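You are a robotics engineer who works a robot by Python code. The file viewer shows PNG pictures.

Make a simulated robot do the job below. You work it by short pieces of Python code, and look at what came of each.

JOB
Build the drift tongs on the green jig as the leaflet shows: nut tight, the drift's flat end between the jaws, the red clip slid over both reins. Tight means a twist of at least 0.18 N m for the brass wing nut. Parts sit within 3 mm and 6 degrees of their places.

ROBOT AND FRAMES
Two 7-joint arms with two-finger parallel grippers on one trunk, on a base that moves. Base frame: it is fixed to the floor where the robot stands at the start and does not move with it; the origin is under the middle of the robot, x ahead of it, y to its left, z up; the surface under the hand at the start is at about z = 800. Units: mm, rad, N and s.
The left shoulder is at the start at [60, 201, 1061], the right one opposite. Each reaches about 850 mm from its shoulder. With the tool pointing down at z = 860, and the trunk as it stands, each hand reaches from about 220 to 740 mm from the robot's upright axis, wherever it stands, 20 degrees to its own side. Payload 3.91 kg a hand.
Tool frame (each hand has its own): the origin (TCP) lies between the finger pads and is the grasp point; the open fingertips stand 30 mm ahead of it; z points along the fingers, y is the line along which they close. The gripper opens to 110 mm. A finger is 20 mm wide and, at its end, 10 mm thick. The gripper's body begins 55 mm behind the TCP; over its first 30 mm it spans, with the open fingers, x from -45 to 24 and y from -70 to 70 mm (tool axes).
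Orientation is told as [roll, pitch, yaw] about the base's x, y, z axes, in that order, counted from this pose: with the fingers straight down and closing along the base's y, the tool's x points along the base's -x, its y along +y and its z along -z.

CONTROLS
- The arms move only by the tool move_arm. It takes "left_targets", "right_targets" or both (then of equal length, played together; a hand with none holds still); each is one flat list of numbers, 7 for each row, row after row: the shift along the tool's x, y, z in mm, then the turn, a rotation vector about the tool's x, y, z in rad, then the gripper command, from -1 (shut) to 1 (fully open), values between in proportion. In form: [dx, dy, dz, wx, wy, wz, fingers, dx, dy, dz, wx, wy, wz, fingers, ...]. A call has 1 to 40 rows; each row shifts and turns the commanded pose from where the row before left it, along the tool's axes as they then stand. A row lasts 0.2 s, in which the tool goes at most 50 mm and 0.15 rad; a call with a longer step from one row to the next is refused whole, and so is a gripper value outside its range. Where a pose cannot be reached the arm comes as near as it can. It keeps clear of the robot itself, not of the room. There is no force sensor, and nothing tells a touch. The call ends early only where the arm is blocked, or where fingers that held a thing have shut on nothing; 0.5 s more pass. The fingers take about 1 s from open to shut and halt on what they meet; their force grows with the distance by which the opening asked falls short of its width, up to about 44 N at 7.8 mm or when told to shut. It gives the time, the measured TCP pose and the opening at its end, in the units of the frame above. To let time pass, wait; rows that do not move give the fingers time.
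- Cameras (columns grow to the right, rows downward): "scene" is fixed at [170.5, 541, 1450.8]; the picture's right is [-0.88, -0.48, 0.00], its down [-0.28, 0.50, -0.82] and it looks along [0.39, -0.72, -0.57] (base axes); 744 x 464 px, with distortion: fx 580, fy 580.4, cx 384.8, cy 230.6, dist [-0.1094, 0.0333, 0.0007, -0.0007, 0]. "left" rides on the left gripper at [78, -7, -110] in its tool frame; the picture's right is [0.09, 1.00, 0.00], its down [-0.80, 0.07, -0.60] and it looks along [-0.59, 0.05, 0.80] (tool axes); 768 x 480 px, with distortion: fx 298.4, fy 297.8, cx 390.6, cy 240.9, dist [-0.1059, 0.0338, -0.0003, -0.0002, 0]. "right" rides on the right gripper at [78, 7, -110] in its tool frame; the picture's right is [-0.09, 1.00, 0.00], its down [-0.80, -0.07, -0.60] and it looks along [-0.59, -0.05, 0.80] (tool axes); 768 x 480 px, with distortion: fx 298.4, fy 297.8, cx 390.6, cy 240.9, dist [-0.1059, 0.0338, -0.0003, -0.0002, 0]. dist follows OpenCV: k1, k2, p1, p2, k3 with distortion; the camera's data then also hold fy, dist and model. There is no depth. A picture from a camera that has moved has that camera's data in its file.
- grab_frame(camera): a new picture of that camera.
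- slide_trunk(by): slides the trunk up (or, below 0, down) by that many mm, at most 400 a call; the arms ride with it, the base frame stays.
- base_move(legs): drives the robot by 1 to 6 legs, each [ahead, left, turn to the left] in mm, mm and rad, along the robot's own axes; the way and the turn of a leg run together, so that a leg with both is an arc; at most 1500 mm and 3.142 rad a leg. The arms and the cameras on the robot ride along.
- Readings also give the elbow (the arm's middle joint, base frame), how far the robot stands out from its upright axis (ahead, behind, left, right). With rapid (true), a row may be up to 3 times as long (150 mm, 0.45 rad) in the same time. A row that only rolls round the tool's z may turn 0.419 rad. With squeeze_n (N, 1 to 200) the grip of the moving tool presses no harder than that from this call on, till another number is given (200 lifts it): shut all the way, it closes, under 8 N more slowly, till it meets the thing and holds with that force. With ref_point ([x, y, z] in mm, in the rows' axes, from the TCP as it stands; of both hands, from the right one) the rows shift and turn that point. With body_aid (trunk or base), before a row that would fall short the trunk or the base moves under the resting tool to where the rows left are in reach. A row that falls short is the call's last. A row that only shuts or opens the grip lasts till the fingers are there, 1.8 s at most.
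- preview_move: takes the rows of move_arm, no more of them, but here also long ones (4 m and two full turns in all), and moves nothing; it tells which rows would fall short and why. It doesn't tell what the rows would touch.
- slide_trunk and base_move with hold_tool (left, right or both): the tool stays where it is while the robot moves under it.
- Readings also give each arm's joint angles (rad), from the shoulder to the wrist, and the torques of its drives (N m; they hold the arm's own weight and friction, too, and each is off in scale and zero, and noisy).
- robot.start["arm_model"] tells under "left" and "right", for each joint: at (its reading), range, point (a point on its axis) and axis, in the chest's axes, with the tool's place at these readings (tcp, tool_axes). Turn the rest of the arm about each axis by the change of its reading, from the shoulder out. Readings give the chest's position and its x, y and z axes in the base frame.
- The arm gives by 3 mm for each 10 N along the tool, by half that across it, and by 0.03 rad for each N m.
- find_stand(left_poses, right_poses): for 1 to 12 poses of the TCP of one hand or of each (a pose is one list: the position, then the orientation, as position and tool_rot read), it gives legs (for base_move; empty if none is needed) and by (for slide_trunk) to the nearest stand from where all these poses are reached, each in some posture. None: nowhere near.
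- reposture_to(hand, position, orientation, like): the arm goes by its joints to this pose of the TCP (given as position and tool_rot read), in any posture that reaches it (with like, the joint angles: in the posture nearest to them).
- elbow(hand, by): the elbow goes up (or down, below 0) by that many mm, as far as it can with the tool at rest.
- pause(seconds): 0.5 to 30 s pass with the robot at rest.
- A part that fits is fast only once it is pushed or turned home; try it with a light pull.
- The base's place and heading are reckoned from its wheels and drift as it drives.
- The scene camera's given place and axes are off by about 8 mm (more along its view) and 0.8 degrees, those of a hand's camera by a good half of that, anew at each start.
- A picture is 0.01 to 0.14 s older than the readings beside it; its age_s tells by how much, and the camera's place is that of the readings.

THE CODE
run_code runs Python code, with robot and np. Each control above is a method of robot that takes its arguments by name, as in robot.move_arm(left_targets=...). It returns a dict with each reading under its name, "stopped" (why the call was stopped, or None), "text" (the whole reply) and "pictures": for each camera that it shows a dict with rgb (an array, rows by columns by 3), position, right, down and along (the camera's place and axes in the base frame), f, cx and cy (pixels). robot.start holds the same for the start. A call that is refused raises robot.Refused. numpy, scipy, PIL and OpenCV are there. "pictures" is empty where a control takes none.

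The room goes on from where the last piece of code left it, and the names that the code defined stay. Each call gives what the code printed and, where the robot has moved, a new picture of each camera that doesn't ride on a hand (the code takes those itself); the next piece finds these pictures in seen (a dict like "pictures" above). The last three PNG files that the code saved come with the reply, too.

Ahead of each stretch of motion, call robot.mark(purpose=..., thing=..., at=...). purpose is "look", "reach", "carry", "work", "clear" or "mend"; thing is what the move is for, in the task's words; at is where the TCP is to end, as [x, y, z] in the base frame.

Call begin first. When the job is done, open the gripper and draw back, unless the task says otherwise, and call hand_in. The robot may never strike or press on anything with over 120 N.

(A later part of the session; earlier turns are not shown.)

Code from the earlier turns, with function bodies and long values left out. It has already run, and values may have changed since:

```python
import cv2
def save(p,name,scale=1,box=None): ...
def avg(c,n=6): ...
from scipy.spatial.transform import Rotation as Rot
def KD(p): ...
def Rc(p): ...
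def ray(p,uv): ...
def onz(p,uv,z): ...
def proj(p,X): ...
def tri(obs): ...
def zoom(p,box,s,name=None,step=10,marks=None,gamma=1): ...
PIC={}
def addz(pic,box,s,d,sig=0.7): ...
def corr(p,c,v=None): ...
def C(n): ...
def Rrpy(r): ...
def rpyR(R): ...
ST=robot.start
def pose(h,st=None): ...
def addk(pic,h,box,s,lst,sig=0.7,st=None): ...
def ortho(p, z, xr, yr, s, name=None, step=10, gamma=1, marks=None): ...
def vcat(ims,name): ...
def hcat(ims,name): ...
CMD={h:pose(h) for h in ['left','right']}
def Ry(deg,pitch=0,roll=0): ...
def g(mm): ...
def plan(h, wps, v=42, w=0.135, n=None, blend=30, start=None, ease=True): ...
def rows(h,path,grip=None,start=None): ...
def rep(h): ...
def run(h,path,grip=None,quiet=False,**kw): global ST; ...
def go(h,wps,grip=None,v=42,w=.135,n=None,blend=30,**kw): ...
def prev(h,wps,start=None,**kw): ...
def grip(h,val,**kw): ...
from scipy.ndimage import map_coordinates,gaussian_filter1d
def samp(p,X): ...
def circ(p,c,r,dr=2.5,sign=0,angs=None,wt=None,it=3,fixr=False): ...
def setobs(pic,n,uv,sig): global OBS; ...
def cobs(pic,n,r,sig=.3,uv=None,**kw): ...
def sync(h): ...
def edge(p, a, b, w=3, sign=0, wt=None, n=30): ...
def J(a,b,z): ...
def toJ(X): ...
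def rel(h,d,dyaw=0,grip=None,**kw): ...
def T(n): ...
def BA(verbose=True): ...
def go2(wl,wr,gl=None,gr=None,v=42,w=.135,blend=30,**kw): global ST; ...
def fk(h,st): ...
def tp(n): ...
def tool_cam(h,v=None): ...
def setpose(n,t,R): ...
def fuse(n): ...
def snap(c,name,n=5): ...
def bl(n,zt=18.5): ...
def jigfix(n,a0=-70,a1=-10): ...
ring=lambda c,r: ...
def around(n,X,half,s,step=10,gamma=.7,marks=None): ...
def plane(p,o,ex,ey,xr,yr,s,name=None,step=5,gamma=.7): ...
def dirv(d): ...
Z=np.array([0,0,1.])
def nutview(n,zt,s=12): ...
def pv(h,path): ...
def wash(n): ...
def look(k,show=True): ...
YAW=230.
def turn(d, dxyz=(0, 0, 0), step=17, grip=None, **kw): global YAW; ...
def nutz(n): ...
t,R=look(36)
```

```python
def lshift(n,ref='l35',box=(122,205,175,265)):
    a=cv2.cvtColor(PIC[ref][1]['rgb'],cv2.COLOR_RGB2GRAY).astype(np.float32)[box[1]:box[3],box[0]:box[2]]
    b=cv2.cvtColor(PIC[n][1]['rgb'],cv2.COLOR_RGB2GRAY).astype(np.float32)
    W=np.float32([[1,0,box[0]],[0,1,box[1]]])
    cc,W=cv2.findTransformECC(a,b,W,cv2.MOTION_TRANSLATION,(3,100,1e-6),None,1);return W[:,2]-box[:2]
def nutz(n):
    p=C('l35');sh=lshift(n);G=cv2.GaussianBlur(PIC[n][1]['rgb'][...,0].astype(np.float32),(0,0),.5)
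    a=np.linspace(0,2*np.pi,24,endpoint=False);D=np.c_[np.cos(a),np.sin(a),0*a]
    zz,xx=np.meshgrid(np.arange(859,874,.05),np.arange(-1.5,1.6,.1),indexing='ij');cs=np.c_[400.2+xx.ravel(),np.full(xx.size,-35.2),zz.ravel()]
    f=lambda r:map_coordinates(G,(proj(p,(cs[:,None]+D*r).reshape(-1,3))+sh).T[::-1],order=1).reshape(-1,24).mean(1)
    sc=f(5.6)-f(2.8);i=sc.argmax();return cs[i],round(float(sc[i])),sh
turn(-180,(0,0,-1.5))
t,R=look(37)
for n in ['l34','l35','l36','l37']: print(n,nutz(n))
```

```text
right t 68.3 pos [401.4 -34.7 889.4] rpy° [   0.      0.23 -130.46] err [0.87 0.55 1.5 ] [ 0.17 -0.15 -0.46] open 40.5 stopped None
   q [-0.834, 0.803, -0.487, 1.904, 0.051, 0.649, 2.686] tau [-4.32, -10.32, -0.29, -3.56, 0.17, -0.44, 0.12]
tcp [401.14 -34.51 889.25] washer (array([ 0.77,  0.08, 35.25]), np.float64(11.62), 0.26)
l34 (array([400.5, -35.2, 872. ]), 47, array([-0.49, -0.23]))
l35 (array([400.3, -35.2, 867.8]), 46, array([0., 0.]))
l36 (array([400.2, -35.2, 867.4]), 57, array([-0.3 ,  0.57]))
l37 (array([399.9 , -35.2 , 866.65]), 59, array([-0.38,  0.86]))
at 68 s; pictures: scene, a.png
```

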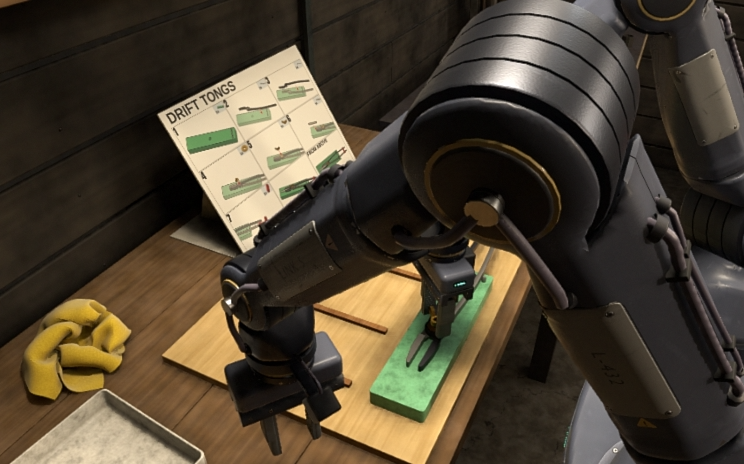

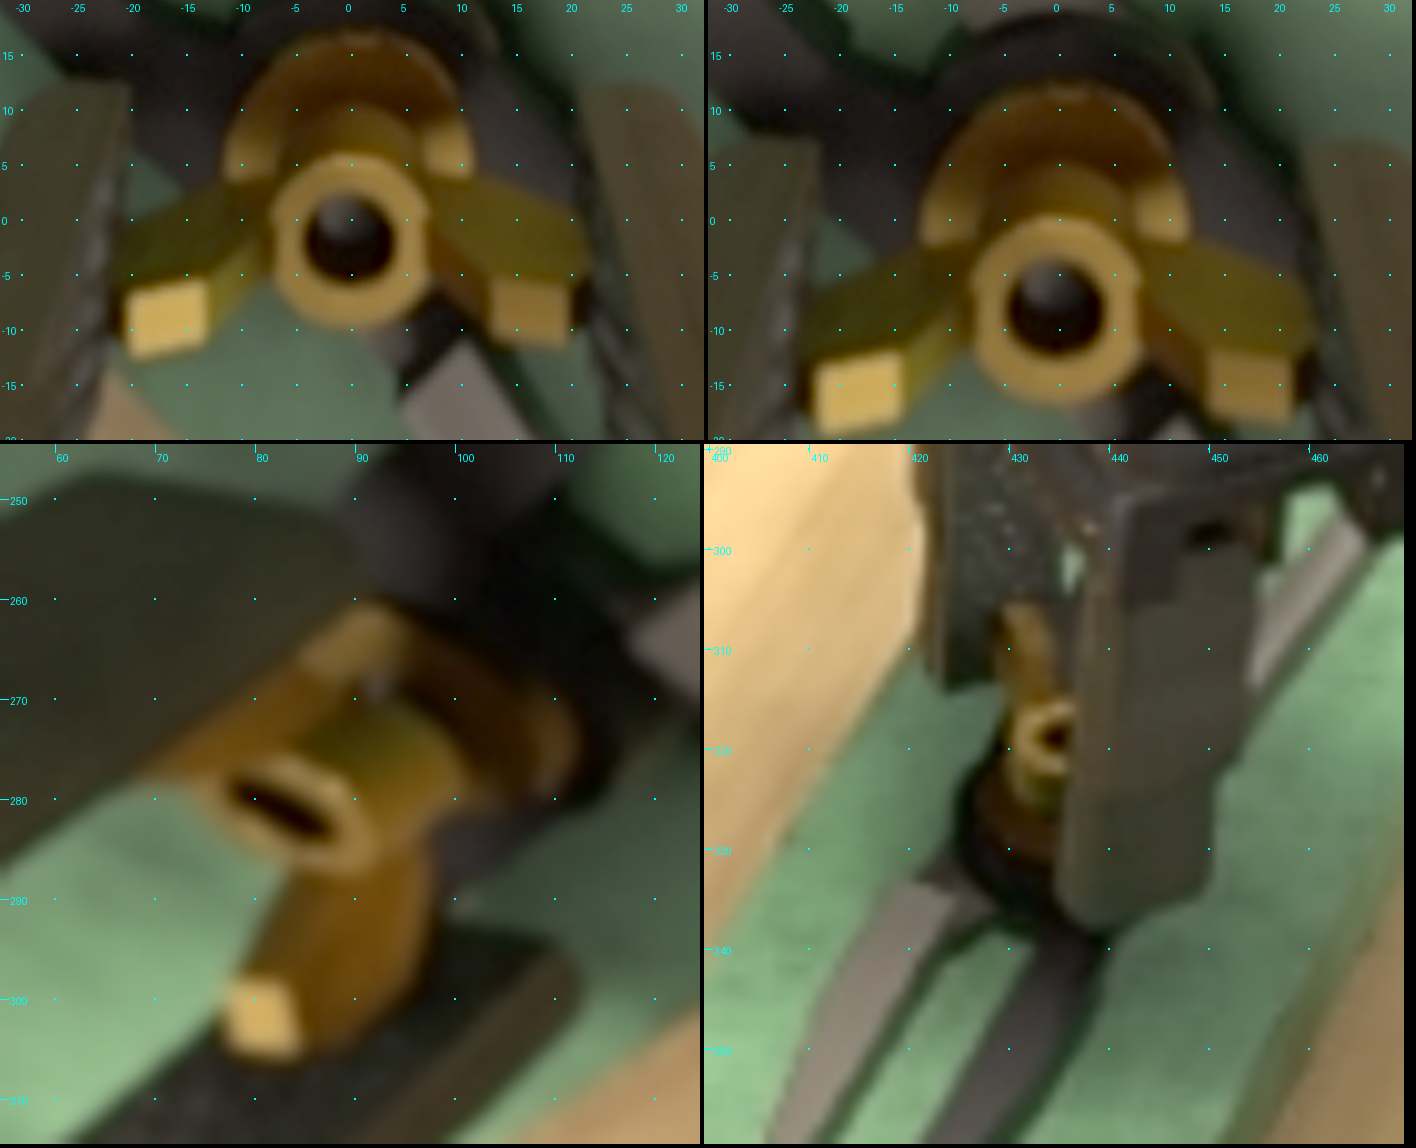

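```python
grip('right',g(52),squeeze_n=200,quiet=True)
turn(360,(0,0,1.3),step=21)
t,R=look(38);print(nutz('l38'))
```

```text
right t 73.8 pos [400.1 -34.6 889.5] rpy° [   0.17    0.29 -130.  ] err [-0.43  0.65  0.3 ] [ 0.11 -0.32 -0.  ] open 51.5 stopped None
   q [0.164, 0.956, 0.845, 1.906, -1.147, 1.126, -2.674] tau [-4.73, -12.99, 5.05, -2.03, -0.12, -0.16, 0.08]
tcp [400.36 -35.38 889.15] washer (array([ 0.14, -0.02, 35.15]), np.float64(12.12), 0.27)
(array([399.9, -35.2, 866.6]), 48, array([-0.4 ,  0.42]))
at 74 s; pictures: scene, a.png
```

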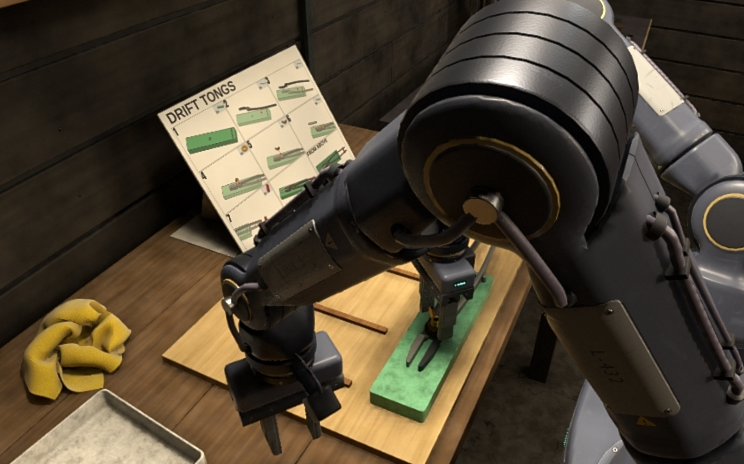

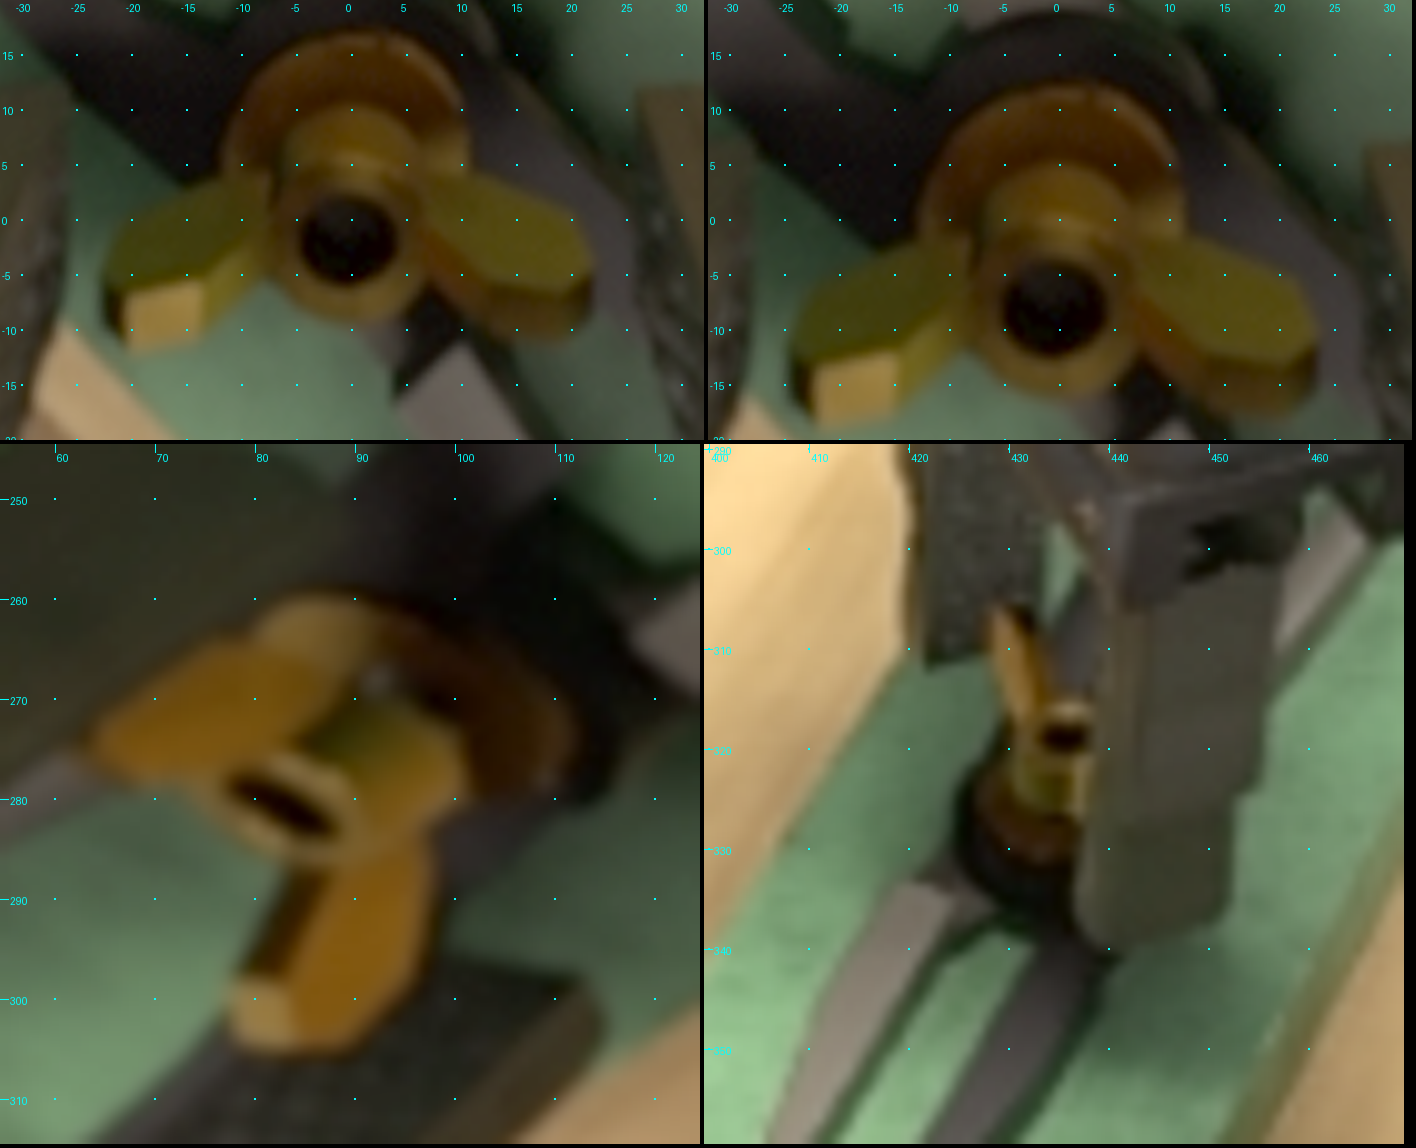

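```python
grip('right',-1,squeeze_n=15)
turn(-360,(0,0,-1.4),step=17)
t,R=look(39);print(nutz('l39'))
```

```text
right t 75.1 pos [400.1 -33.4 889.9] rpy° [  -0.06    0.17 -129.77] err [-0.43  1.85  0.7 ] [ 0.17 -0.07  0.23] open 40.4 stopped None
   q [0.164, 0.956, 0.845, 1.901, -1.141, 1.129, -2.681] tau [-4.41, -13.06, 4.32, -2.23, 0.01, 0.04, 0.01]
right t 80.2 pos [401.5 -34.7 887.5] rpy° [   0.17   -0.34 -130.18] err [ 0.97  0.55 -0.3 ] [-0.37  0.09 -0.18] open 40.4 stopped None
   q [-0.827, 0.806, -0.473, 1.897, 0.028, 0.658, 2.709] tau [-4.59, -11.37, 1.13, -5.09, 0.45, -0.62, 0.05]
tcp [401.21 -34.5  887.76] washer (array([ 0.45,  0.33, 33.77]), np.float64(11.77), 0.23)
(array([399.7 , -35.2 , 865.35]), 60, array([-0.42,  0.63]))
at 80 s; pictures: scene, a.png
```

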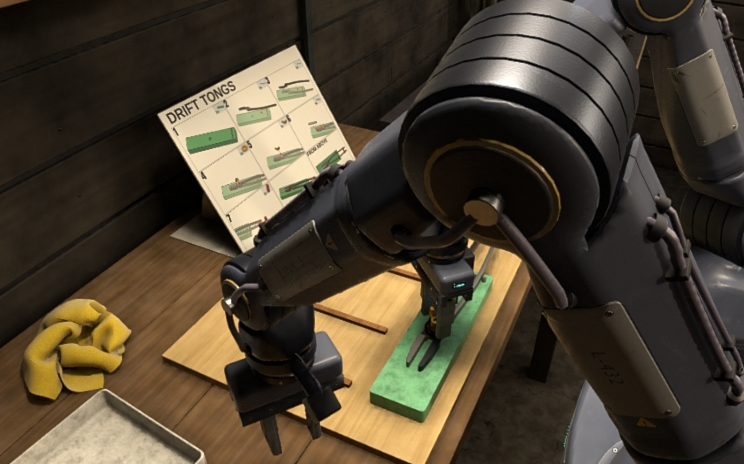

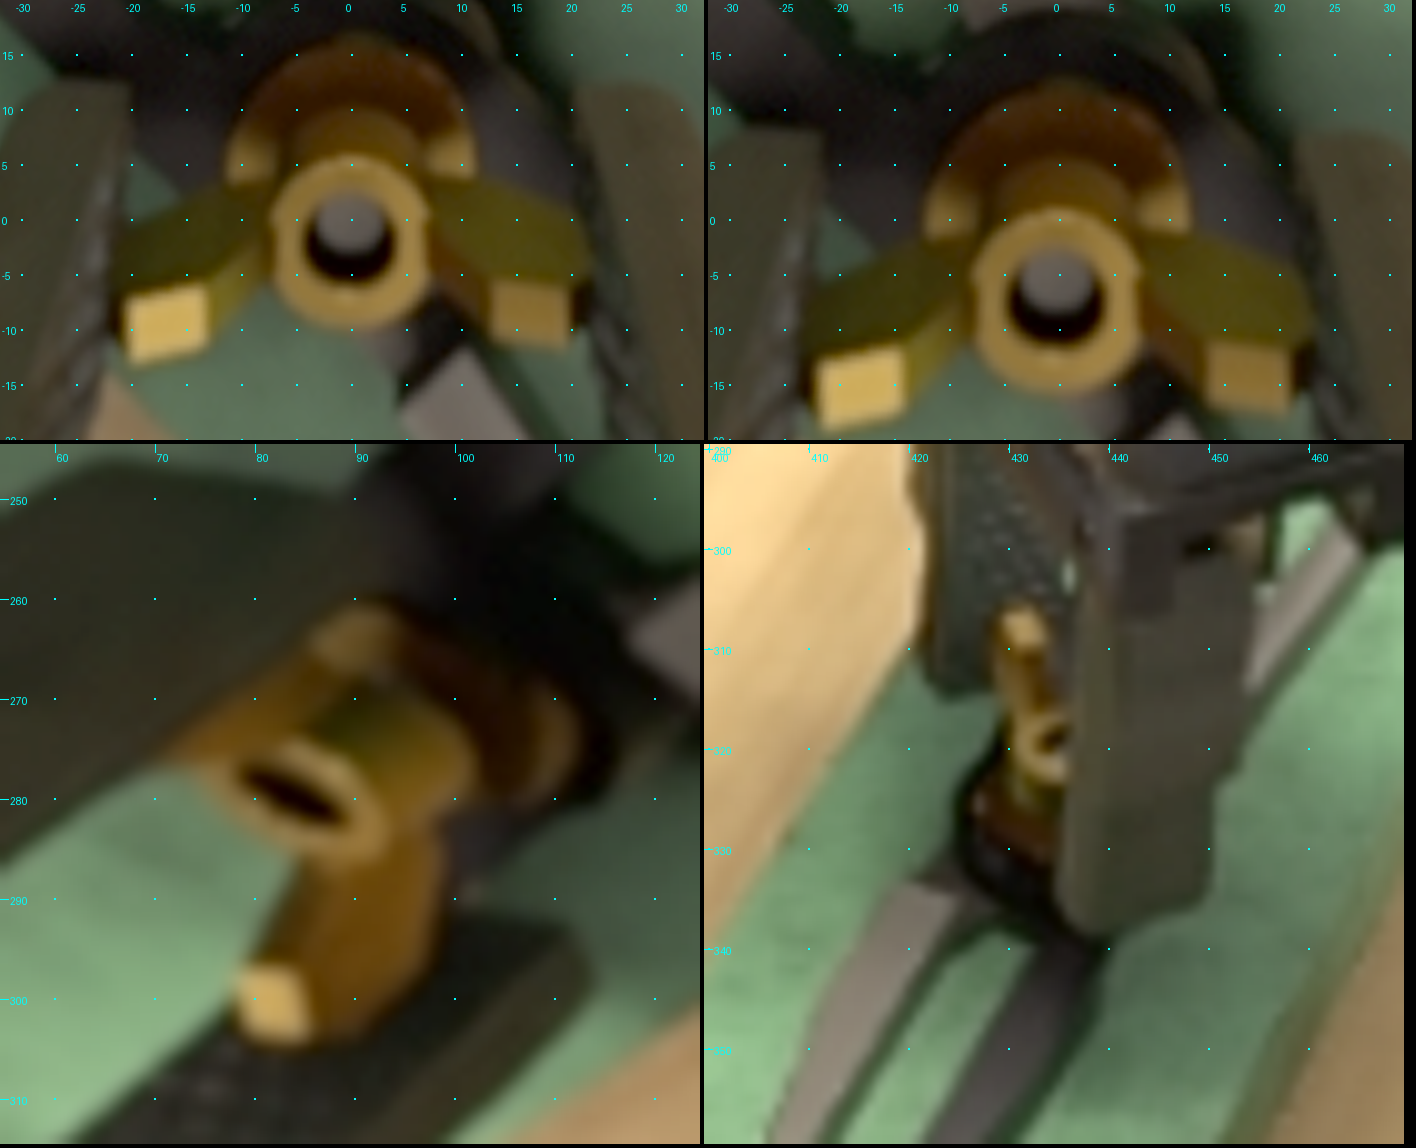

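```python
def rewind(d=360,dz=0):
    grip('right',g(52),squeeze_n=200,quiet=True)
    turn(d,(0,0,dz),step=21,quiet=True)
rewind(dz=.8)
grip('right',-1,squeeze_n=15)
assert 39<ST['right_opening']<42
turn(-360,(0,0,-1.3),step=17)
t,R=look(40);print(nutz('l40'))
```

```text
right t 86.6 pos [400.5 -34.5 889.3] rpy° [   0.06    0.17 -130.12] err [-0.03  0.75  0.7 ] [ 0.09 -0.15 -0.12] open 40.6 stopped None
   q [0.164, 0.955, 0.846, 1.902, -1.143, 1.131, -2.674] tau [-4.33, -12.88, 4.4, -1.99, -0.05, 0.01, 0.06]
right t 91.6 pos [401.  -33.8 887.3] rpy° [   0.17    0.17 -130.12] err [ 0.47  1.45 -0.  ] [ 0.02 -0.24 -0.12] open 40.7 stopped None
   q [-0.805, 0.796, -0.445, 1.906, -0.005, 0.646, 2.731] tau [-4.62, -11.81, -0.32, -4.3, 0.07, -0.17, 0.12]
tcp [400.84 -33.92 887.13] washer (array([ 0.35, -0.05, 33.12]), np.float64(11.46), 0.14)
(array([399.8 , -35.2 , 864.15]), 55, array([-0.63,  0.66]))
at 92 s; pictures: scene, a.png
```

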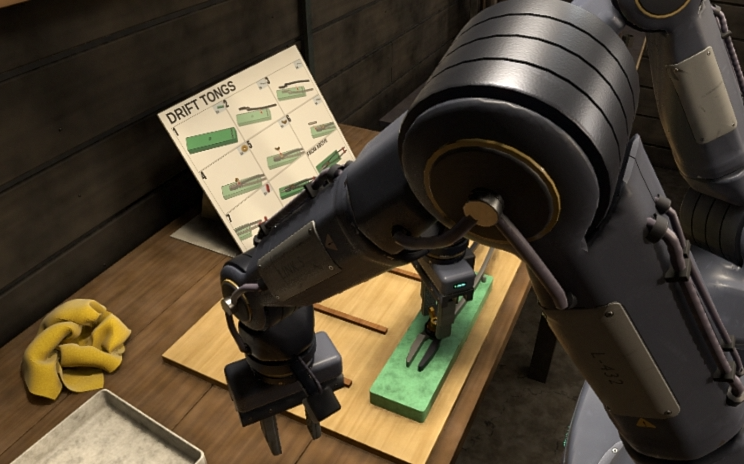

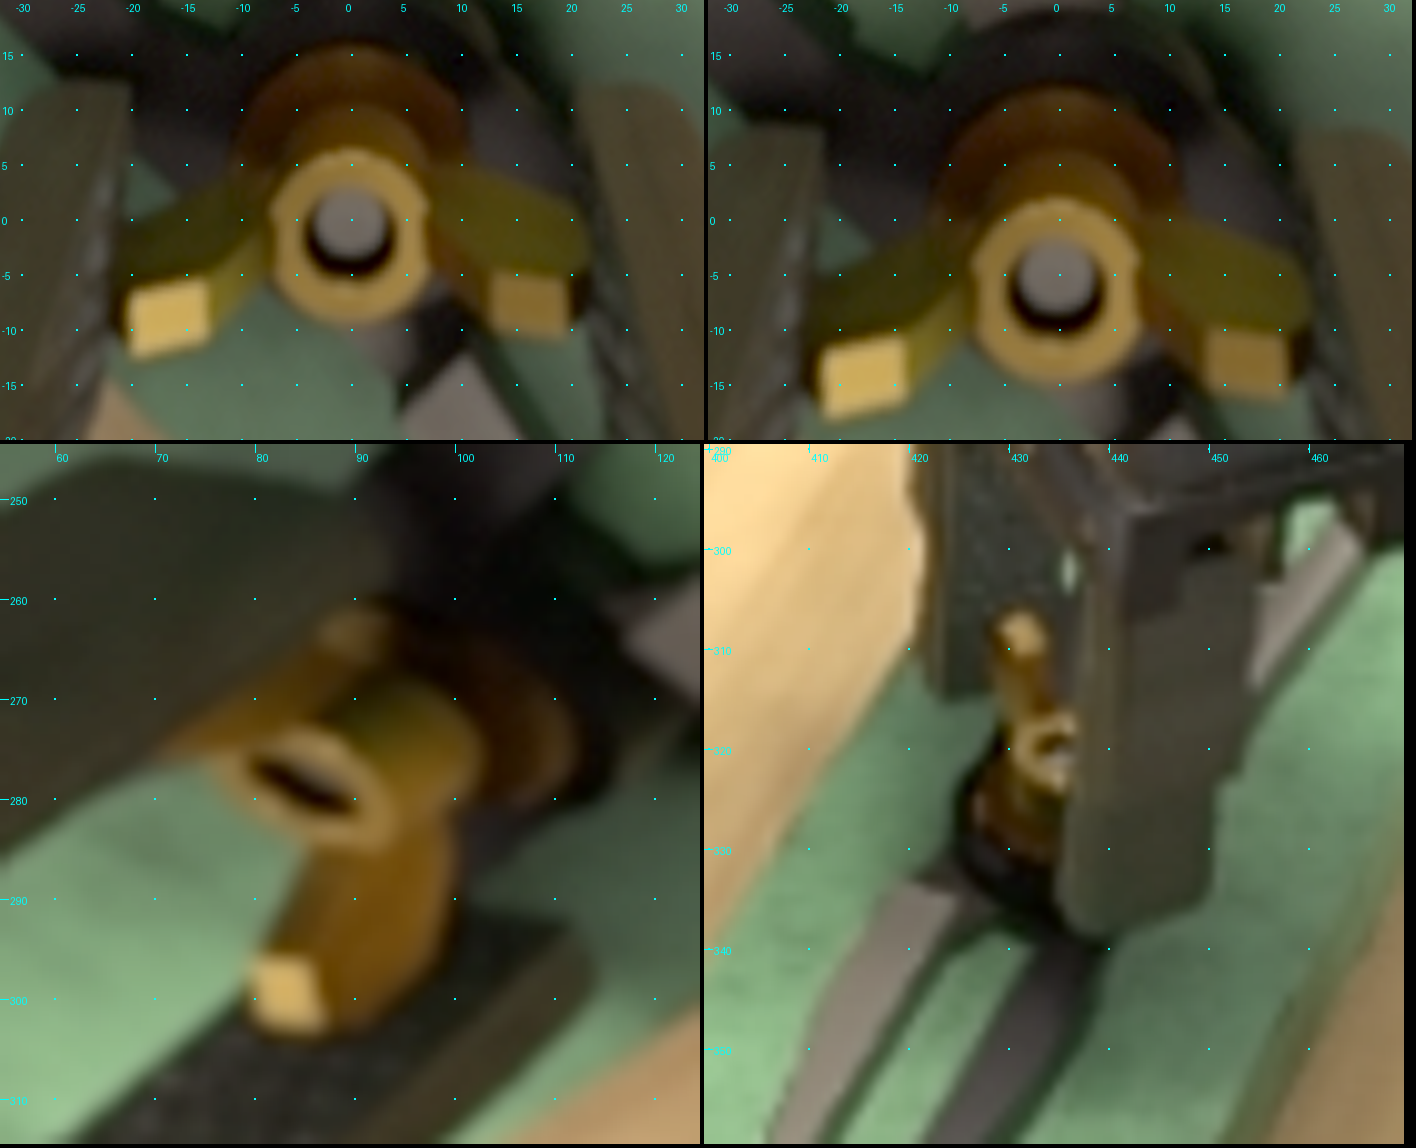

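```python
rewind(dz=.4)
grip('right',-1,squeeze_n=15)
assert 39<ST['right_opening']<42
turn(-360,(0,0,-1.3),step=17)
t,R=look(41);print(nutz('l41'))
```

```text
right t 98.1 pos [401.  -33.7 886.9] rpy° [   0.     -0.06 -129.95] err [ 0.47  1.55 -0.8 ] [-0.04  0.04  0.05] open 40.6 stopped None
   q [0.162, 0.96, 0.845, 1.902, -1.147, 1.131, -2.672] tau [-4.73, -13.65, 5.23, -2.34, 0.02, 0.1, 0.02]
right t 103.1 pos [400.7 -33.  886.9] rpy° [   0.23    0.06 -129.72] err [0.17 2.25 0.5 ] [-0.1  -0.21  0.28] open 40.6 stopped None
   q [-0.803, 0.803, -0.445, 1.902, -0.003, 0.646, 2.726] tau [-4.85, -13.09, 0.0, -4.41, 0.07, -0.38, 0.17]
tcp [400.39 -33.46 886.5 ] washer (array([ 0.04,  0.21, 32.5 ]), np.float64(11.97), 0.22)
(array([400.1 , -35.2 , 863.05]), 42, array([-0.73,  0.52]))
at 103 s; pictures: scene, a.png
```

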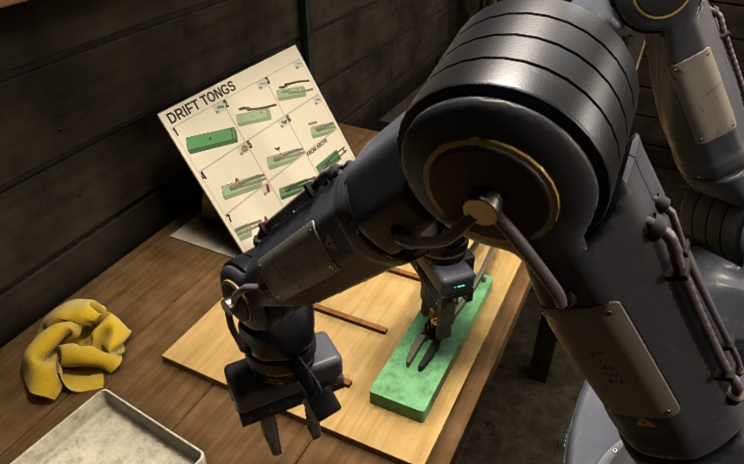

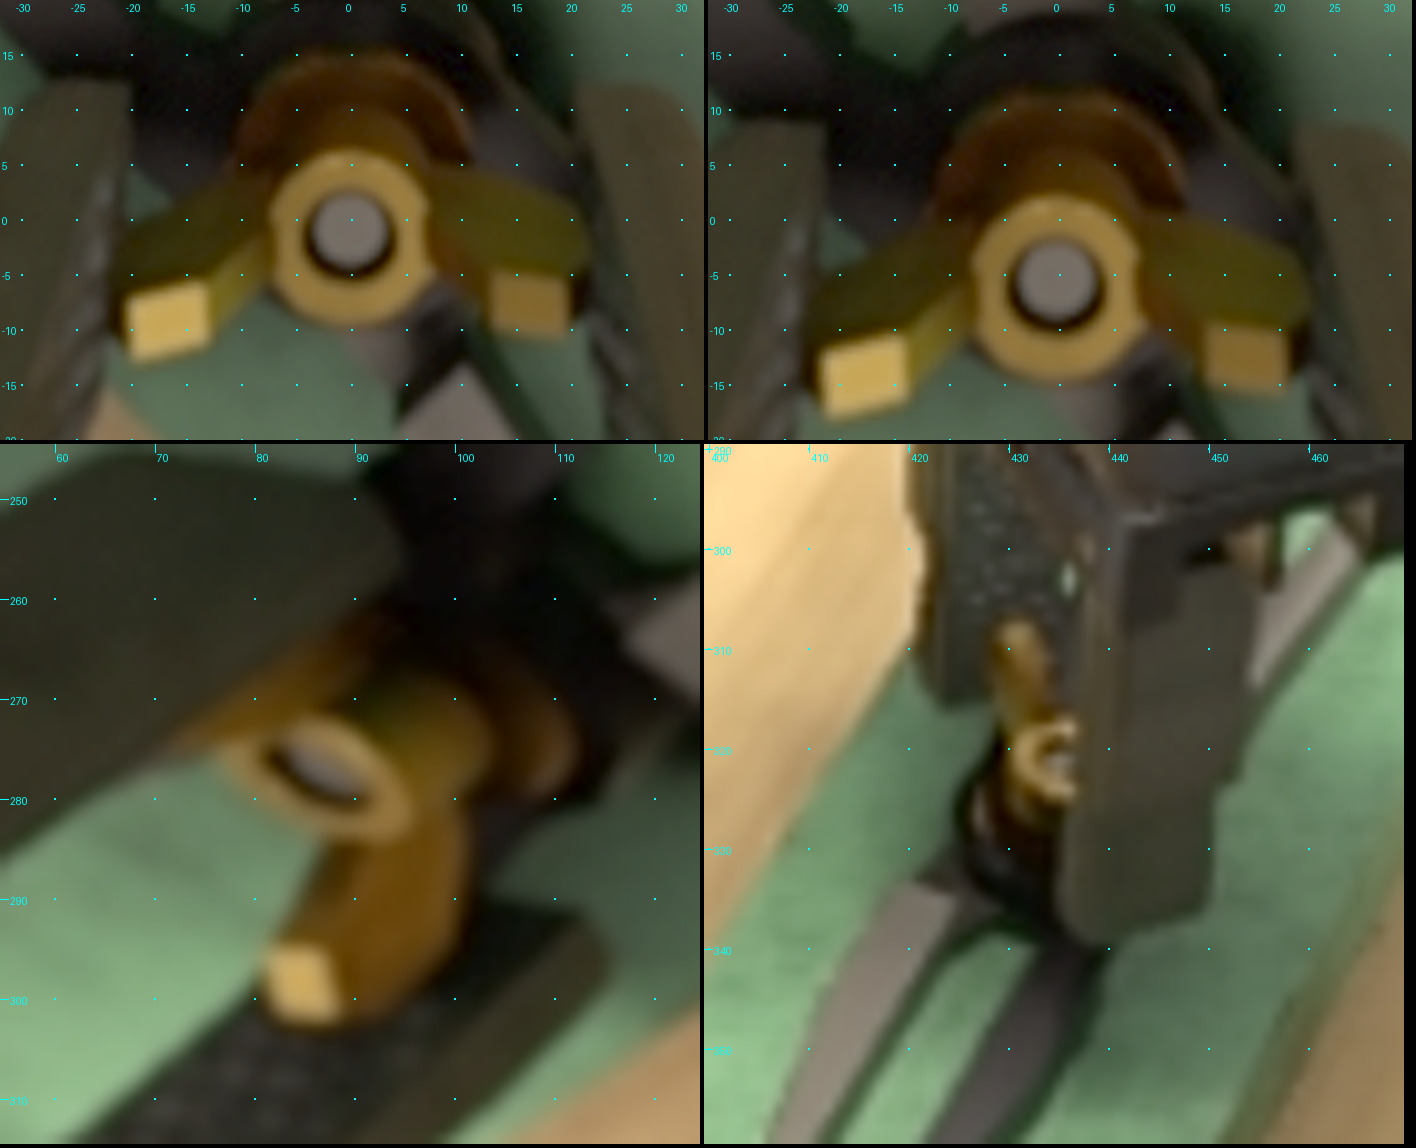

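```python
def zeq(p,c):
    d=c-p['position'];return (p['position']+d*(-35.2-p['position'][1])/d[1])
def L(n):
    p=dict(C('l35'));sh=lshift(n);p['rgb']=PIC[n][1]['rgb'];p['cx']+=sh[0];p['cy']+=sh[1];return p
for n in ['l30','l33']:
    p=L(n);w=circ(p,[400,-35.2,854.3],12,dr=3,sign=-1,wt=[1,.5,-1]);print(n,w,zeq(p,w[0]))
ims=[plane(L(n),[400,-35.2,0],[-1,0.05,0],Z,(-16,16),(z0,z0+28),12,step=2,gamma=.6) for n,z0 in [('l33',844),('l33',880),('l35',846),('l41',844)]]
hcat(ims,'a.png')
```

```text
l30 (array([399.96, -35.28, 854.3 ]), np.float64(12.47), 0.9) [399.95 -35.2  854.34]
l33 (array([399.94, -34.99, 854.3 ]), np.float64(12.56), 0.77) [399.96 -35.2  854.18]
at 103 s; pictures: a.png
```

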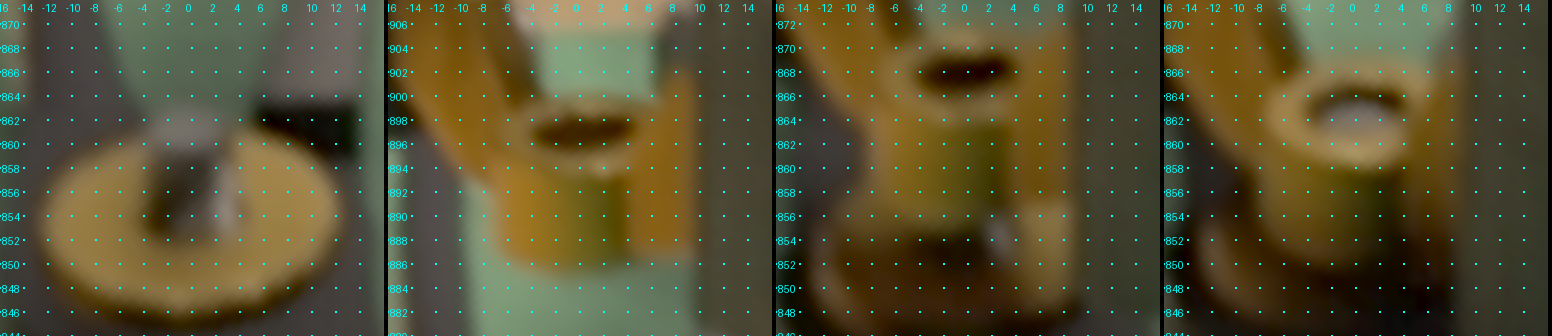

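```python
rewind(dz=.3)
base7=ST['right_joint torques'][6]
grip('right',-1,squeeze_n=15)
assert 39<ST['right_opening']<42
def yawerr():
    p,R=pose('right');return np.degrees(Rot.from_matrix(R@CMD['right'][1].T).as_rotvec())[2]
def creep(nmax,d=14,lim=.26):
    for i in range(nmax):
        turn(-d,(0,0,-1.25*d/360),quiet=True)
        t7=ST['right_joint torques'][6];print(YAW,t7,round(yawerr(),2),ST['right_opening'])
        if abs(t7)>lim or ST['stopped'] or abs(ST['right_opening']-40.6)>.6: break
print(base7);creep(13)
t,R=look(42);print(nutz('l42'))
```

```text
right t 109.5 pos [400.5 -35.5 887.1] rpy° [   0.     -0.06 -129.83] err [-0.03 -0.25  0.4 ] [-0.04  0.04  0.17] open 40.4 stopped None
   q [0.166, 0.965, 0.846, 1.901, -1.15, 1.133, -2.674] tau [-4.36, -13.43, 4.29, -2.26, -0.1, -0.09, 0.01]
0.05
216.0 0.21 0.3 40.4
202.0 0.04 0.26 39.8
tcp [400.43 -34.49 886.29] washer (array([ 1.8 ,  0.2 , 32.29]), np.float64(10.55), 0.34)
(array([401.7 , -35.2 , 868.05]), 13, array([-0.39, -0.34]))
at 111 s; pictures: scene, a.png
```

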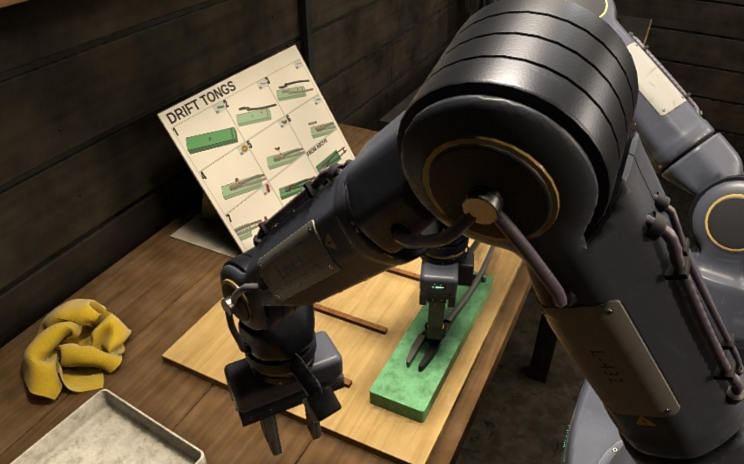

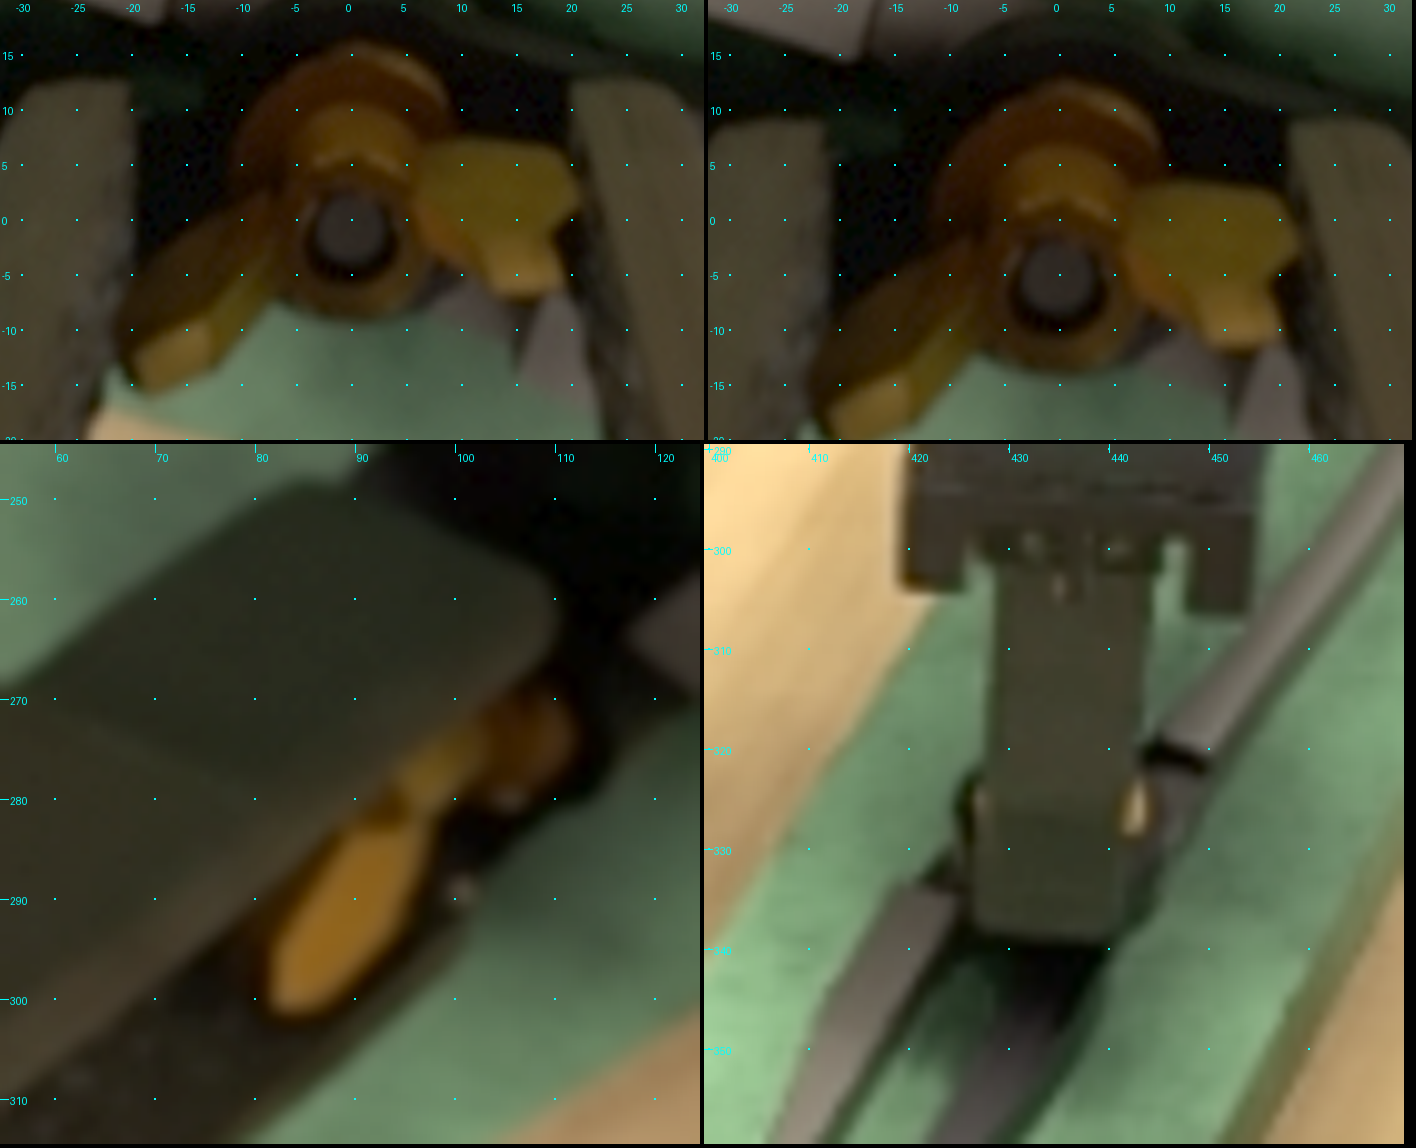

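```python
grip('right',g(47),squeeze_n=200,quiet=True)
turn(16);base7=ST['right_joint torques'][6]
grip('right',-1,squeeze_n=200)
look(43,False);ims=[nutview('r43',15,8)]
for k in range(44,48):
    turn(-5,quiet=True);t7=ST['right_joint torques'][6];print(YAW,t7,round(yawerr(),2),ST['right_opening'])
    look(k,False);ims.append(nutview('r%d'%k,15,8))
    if t7>.42 or ST['stopped']: break
vcat([hcat(ims[:3],None)]+([hcat(ims[3:],None)] if len(ims)>3 else []),'a.png')
hcat([zoom(C(n),(0,130,260,360),3,None,20,gamma=.7) for n in ['l33','l%d'%k]],'b.png')
```

```text
right t 112.9 pos [400.8 -33.9 886.8] rpy° [  -0.06   -0.17 -141.75] err [0.27 1.35 0.19] [-0.06  0.17  0.25] open 46.9 stopped None
   q [0.154, 0.956, 0.833, 1.899, -1.136, 1.124, -2.473] tau [-4.95, -13.2, 4.74, -2.37, -0.12, -0.05, 0.04]
right t 113.6 pos [399.7 -36.  887.1] rpy° [   0.      0.17 -141.81] err [-0.83 -0.75  0.49] [ 0.11 -0.14  0.19] open 39.8 stopped None
   q [0.157, 0.953, 0.833, 1.904, -1.14, 1.119, -2.471] tau [-4.71, -13.67, 5.36, -3.29, -0.33, -0.22, -0.02]
tcp [400.38 -35.74 886.27] washer (array([ 1.57,  0.14, 32.27]), np.float64(11.37), 0.32)
213.0 0.3 0.72 39.8
tcp [399.52 -35.16 886.58] washer (array([ 0.81, -0.18, 32.58]), np.float64(11.69), 0.46)
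208.0 0.35 0.8 39.8
tcp [400.67 -35.85 886.76] washer (array([ 1.13, -0.19, 32.76]), np.float64(11.6), 0.43)
203.0 0.46 1.16 39.8
tcp [400.51 -35.49 886.33] washer (array([ 0.91, -0.06, 32.33]), np.float64(11.69), 0.36)
at 115 s; pictures: scene, a.png, b.png
```

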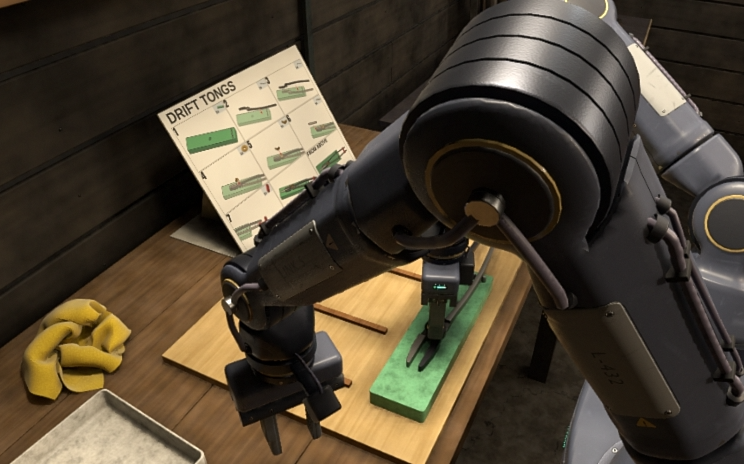

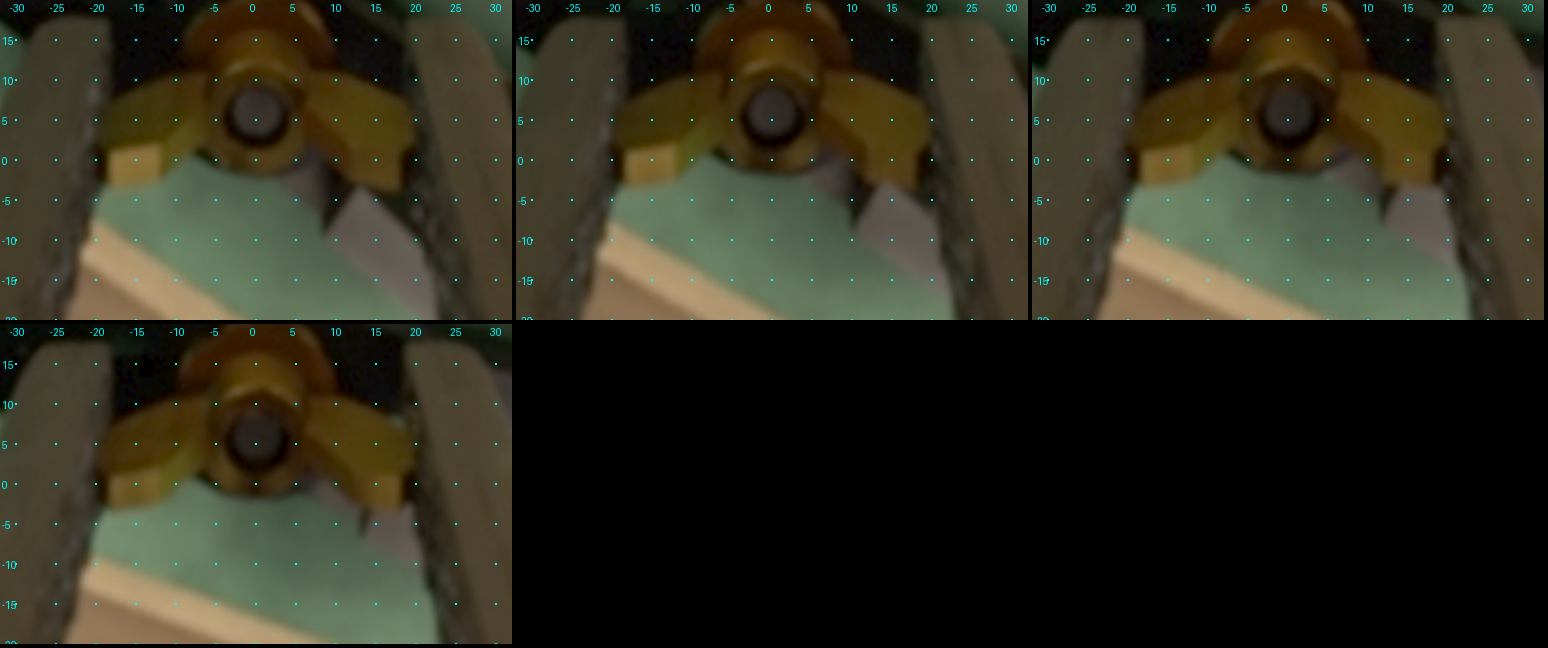

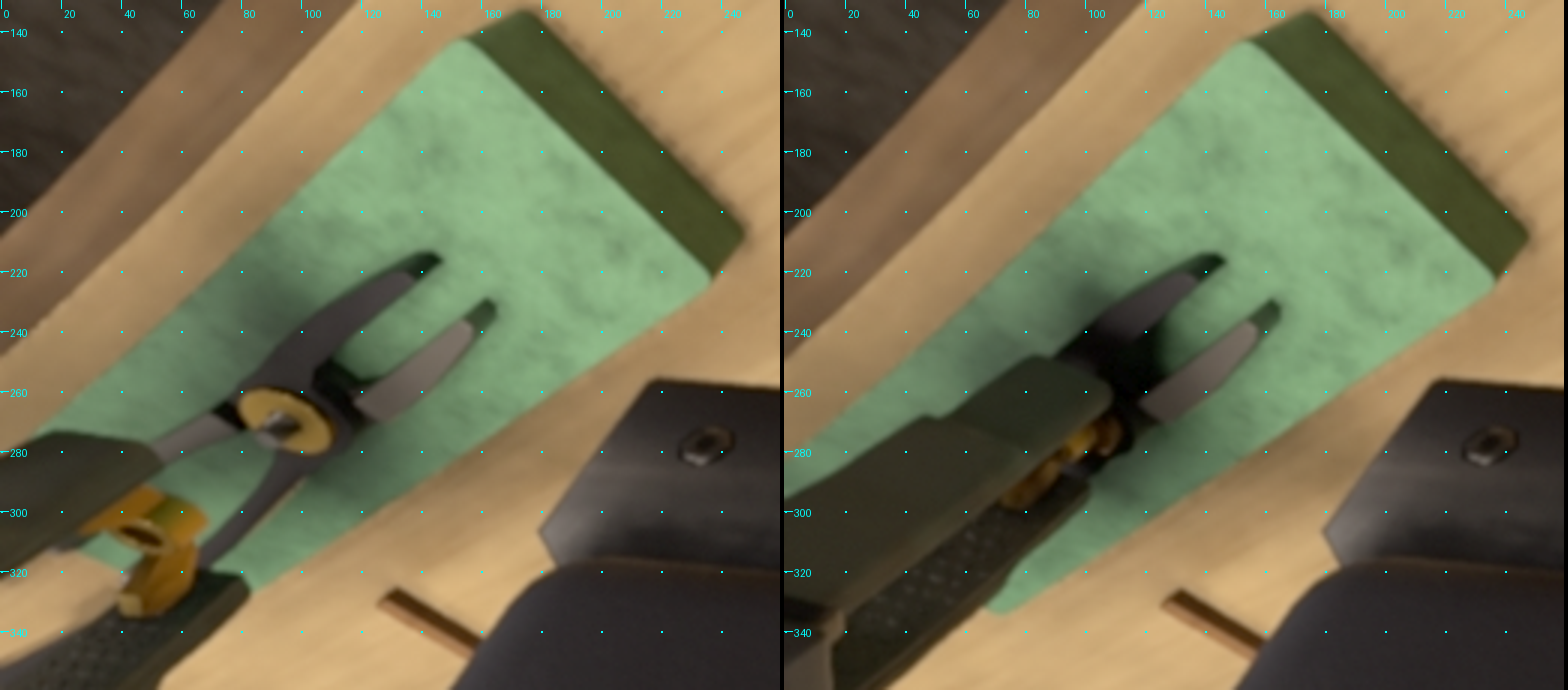

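```python
a=tri([(C('l1'),(719,220)),(C('r22'),(659.5,240.5)),(C('scene0'),(248.3,261.5))]);print(a)
b=tri([(C('l4'),(717,367.3)),(C('r18'),(694.5,363)),(C('r21'),(672.5,339.5)),(C('scene0'),(324.5,187.5))]);print(b)
c=tri([(C('l1'),(745,396)),(C('scene0'),(268.3,180.3))]);print(c)
d=tri([(C('r22'),(739.5,351.5)),(C('scene0'),(225.8,213.5))]);print(d)
e=tri([(C('l1'),(723,233)),(C('r22'),(654.5,252.5)),(C('scene0'),(250,255.8))]);print(e)
f_=tri([(C('left0'),(125,279)),(C('s4'),(358,165.5))]);print(f_)
h_=tri([(C('left0'),(51,461)),(C('s4'),(295.5,44.5))]);print(h_)
Q=np.array([x[0] for x in [a,b,c,d,e,f_,h_]]);m=Q.mean(0);nL=np.linalg.svd(Q-m)[2][2];nL*=np.sign(nL[2]);print(nL,(Q-m)@nL)
exL=np.cross(Z,nL);exL/=np.linalg.norm(exL);eyL=np.cross(nL,exL);oL=a[0]-nL*((a[0]-m)@nL);print(exL,eyL,(f_[0]-oL)@exL,(h_[0]-oL)@eyL)
vcat([plane(C(n),oL,exL,eyL,(135,410),(25,75),5.5,step=10,gamma=.9) for n in ['l4','l8','r21','s4','left0']],'a.png')
```

```text
(array([784.23, -64.85, 803.62]), [array([ 0.1, -0. ]), array([0. , 0.2]), array([0.1, 0.1])])
(array([ 801.47, -338.82,  812.33]), [array([-0.1, -0.5]), array([-1.3, -0.6]), array([1.4, 1.2]), array([0.1, 0.1])])
(array([ 836.07, -202.12,  889.18]), [array([-0.1,  0.5]), array([-0.1,  0.2])])
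(array([828.7 , -72.94, 887.66]), [array([0.8, 1.7]), array([0.1, 0.6])])
(array([787.21, -73.73, 810.51]), [array([-1.3, -0.2]), array([ 0.3, -0.1]), array([-0.2, -0.3])])
(array([ 816.82, -498.35,  791.46]), [array([ 1.2, -2. ]), array([-0.7, -1.8])])
(array([ 949.52, -467.59, 1067.75]), [array([ 1.2, -0.8]), array([ 0.2, -0.5])])
[-0.89 -0.07  0.45] [-1.18  6.97  1.19 -2.17 -0.09 -4.72 -0.01]
[ 0.08 -1.    0.  ] [0.45 0.04 0.89] 434.71551883423666 295.5094459250484
at 115 s; pictures: a.png
```

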